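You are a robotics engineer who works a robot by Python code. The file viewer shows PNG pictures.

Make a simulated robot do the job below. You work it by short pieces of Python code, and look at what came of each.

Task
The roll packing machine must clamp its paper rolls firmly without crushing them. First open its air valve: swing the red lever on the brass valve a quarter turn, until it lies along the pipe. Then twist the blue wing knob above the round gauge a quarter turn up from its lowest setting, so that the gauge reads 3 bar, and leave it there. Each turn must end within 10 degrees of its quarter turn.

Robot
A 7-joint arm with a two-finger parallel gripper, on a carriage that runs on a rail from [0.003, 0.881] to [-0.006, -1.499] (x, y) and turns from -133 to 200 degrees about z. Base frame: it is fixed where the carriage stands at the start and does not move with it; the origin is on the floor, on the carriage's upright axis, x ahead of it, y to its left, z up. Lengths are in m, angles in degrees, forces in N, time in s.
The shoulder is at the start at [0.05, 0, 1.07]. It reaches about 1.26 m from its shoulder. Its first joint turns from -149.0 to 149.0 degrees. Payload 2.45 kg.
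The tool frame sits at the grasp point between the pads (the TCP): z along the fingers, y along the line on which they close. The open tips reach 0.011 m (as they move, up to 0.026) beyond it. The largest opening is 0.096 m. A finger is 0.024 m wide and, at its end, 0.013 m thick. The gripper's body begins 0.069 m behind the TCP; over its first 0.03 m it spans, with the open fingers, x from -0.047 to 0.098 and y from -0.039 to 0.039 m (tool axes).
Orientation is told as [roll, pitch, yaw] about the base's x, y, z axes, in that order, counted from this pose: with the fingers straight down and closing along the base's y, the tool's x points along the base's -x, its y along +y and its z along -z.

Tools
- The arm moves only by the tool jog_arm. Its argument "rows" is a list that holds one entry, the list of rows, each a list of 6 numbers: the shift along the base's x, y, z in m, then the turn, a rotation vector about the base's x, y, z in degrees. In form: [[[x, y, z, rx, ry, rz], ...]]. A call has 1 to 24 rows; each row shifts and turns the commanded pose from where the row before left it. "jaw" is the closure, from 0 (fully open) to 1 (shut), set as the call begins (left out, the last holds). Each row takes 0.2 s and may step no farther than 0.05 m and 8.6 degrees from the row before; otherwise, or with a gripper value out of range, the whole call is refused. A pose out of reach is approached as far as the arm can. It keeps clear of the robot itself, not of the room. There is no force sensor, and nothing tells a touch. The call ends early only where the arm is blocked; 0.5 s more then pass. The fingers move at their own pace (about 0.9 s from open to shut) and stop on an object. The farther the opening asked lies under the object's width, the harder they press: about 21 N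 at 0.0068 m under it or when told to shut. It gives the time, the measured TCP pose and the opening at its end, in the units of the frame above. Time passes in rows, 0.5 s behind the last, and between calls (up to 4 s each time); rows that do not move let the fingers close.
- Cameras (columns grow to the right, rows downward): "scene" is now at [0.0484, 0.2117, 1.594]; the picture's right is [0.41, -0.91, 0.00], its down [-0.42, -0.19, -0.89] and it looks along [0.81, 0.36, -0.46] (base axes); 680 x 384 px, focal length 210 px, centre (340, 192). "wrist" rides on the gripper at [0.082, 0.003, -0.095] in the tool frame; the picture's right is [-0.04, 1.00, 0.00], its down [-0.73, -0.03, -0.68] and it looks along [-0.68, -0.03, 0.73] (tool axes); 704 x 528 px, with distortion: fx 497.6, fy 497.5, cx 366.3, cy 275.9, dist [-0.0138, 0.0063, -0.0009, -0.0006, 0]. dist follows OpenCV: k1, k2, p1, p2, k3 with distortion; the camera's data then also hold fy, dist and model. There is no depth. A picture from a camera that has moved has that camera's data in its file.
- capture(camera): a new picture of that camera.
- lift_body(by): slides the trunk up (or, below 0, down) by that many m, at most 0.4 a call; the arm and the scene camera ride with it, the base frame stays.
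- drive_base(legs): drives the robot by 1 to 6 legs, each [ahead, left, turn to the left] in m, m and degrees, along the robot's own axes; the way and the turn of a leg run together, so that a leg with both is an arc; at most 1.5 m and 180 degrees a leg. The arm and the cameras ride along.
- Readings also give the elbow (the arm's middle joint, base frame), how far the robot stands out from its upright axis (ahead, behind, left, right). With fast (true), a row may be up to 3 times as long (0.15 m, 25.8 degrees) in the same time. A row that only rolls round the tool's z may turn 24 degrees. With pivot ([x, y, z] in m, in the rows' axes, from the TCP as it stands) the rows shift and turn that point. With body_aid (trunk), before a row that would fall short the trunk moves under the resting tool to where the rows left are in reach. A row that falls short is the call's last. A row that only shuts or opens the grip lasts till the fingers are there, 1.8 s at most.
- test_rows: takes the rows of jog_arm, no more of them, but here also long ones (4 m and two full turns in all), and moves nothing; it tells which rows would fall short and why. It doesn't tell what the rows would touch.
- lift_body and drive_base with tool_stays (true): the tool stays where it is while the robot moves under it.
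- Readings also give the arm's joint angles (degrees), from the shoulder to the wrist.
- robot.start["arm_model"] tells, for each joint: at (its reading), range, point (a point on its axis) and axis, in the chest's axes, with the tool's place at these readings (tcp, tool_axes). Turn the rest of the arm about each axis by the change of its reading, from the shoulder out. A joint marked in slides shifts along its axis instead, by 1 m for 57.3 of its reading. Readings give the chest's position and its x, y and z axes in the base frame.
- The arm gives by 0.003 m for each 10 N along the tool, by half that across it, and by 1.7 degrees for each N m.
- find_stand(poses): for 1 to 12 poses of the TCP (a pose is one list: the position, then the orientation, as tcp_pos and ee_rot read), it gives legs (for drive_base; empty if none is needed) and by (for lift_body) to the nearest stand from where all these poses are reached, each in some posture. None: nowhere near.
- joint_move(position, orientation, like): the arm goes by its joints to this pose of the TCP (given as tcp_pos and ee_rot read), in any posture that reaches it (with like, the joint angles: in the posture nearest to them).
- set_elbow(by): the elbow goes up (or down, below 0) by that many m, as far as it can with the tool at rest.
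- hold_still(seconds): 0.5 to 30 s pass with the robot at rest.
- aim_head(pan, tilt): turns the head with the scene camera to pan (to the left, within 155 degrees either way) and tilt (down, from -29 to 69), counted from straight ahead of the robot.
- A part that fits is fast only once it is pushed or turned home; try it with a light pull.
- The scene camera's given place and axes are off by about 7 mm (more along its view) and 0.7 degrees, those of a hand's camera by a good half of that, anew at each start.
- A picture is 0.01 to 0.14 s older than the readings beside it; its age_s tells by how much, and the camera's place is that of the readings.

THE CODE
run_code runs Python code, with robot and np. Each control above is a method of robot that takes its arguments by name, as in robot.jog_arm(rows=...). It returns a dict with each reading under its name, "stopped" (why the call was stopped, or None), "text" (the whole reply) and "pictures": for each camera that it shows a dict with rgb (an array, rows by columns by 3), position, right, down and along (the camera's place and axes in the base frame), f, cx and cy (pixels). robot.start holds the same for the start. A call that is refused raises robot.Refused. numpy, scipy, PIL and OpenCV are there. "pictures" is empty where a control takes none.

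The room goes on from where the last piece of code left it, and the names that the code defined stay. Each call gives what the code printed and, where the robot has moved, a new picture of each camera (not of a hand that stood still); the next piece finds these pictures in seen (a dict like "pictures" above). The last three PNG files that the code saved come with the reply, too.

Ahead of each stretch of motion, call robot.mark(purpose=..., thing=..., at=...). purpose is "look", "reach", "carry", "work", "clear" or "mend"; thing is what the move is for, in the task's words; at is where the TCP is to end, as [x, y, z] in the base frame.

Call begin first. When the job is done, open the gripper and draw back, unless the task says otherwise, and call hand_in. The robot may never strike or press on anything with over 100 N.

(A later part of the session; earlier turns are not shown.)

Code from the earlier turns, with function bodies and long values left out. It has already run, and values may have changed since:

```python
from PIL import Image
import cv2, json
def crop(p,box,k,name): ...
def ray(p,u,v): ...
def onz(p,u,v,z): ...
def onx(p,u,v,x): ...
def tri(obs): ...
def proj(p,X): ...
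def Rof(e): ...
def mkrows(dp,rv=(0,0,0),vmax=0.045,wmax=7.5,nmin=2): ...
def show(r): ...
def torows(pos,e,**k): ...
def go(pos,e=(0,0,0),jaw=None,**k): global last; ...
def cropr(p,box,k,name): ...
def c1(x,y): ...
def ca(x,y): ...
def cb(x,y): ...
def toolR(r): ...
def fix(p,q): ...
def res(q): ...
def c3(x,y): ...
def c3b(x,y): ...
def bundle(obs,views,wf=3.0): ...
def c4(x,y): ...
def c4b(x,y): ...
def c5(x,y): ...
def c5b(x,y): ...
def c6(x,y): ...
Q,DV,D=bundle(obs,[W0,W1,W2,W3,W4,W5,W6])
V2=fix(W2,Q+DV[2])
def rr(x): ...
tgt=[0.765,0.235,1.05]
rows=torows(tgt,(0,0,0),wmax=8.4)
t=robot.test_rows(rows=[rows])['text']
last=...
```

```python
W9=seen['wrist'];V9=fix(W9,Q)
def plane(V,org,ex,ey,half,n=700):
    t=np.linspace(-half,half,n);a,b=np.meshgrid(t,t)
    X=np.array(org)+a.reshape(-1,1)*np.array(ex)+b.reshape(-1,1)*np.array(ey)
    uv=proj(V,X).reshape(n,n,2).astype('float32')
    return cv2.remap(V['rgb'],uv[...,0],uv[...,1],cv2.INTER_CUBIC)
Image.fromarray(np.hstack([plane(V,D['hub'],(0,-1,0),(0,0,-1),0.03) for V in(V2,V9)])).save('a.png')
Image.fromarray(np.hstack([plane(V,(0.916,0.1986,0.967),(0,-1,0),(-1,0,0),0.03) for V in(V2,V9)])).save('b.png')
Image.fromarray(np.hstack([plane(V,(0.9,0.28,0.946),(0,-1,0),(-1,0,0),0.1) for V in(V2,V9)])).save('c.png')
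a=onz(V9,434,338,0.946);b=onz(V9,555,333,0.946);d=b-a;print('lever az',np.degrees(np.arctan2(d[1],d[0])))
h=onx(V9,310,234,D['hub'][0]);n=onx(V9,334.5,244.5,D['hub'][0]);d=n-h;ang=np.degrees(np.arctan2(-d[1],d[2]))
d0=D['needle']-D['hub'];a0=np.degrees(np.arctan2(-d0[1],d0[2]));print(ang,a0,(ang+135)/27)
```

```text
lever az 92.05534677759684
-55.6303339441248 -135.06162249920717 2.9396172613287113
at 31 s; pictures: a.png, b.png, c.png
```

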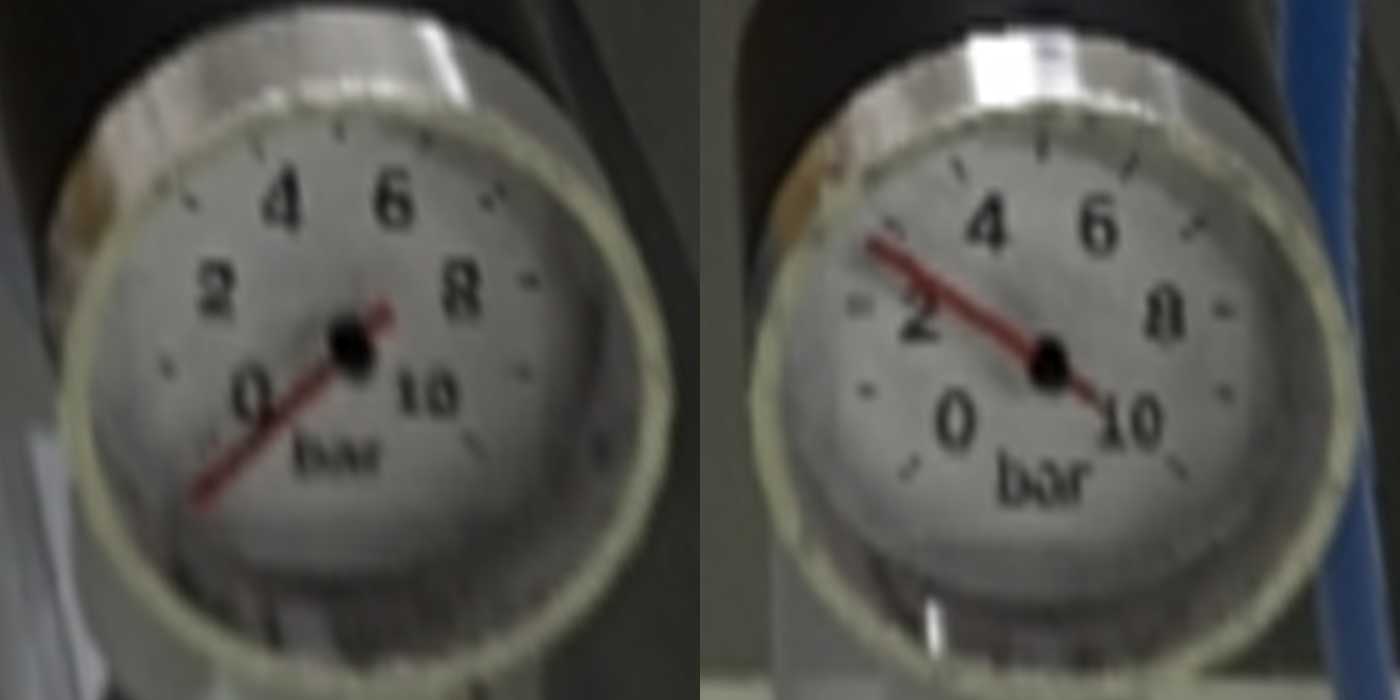

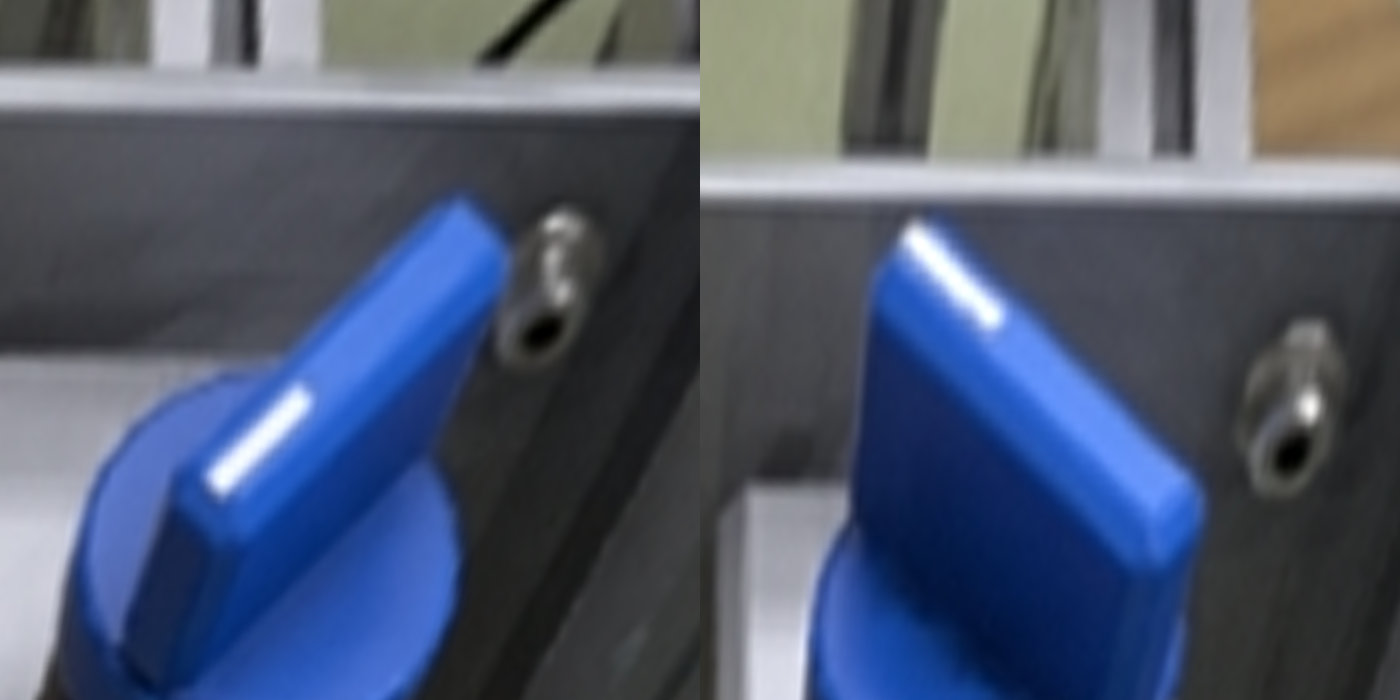

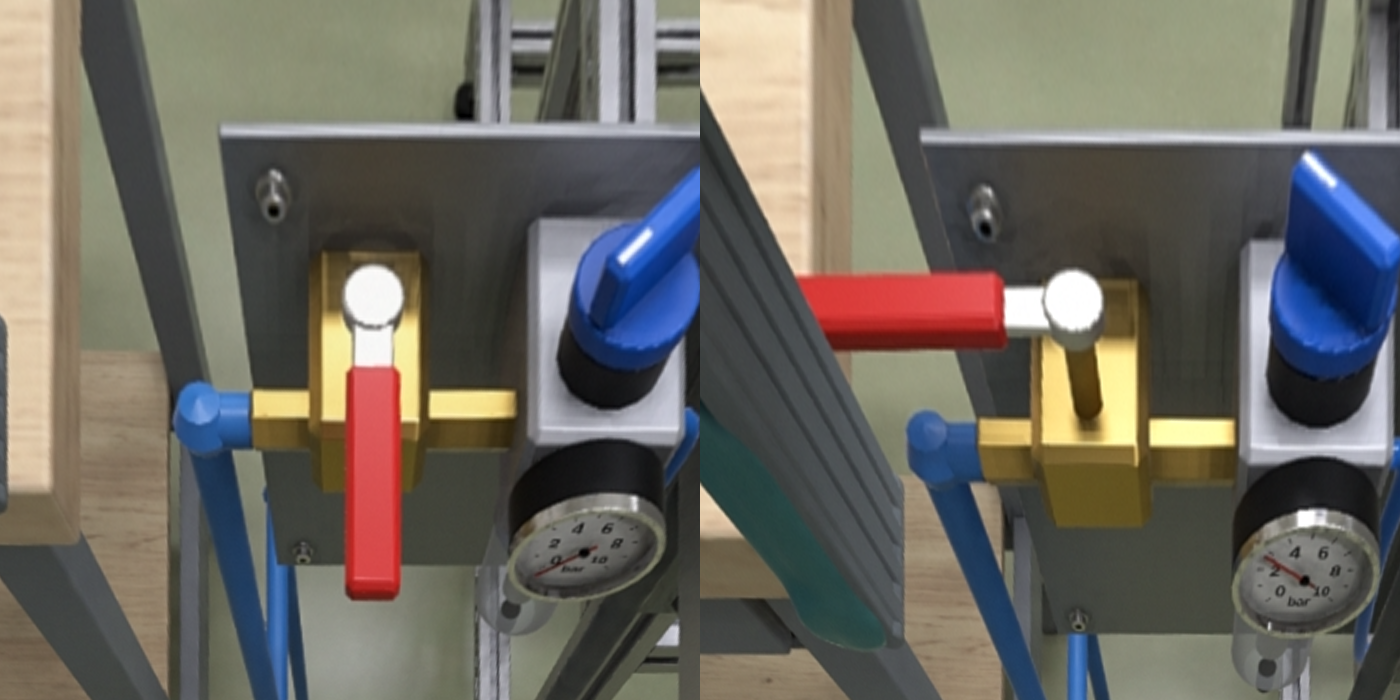

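Request:
hand_in()

```text
Handed in.
```

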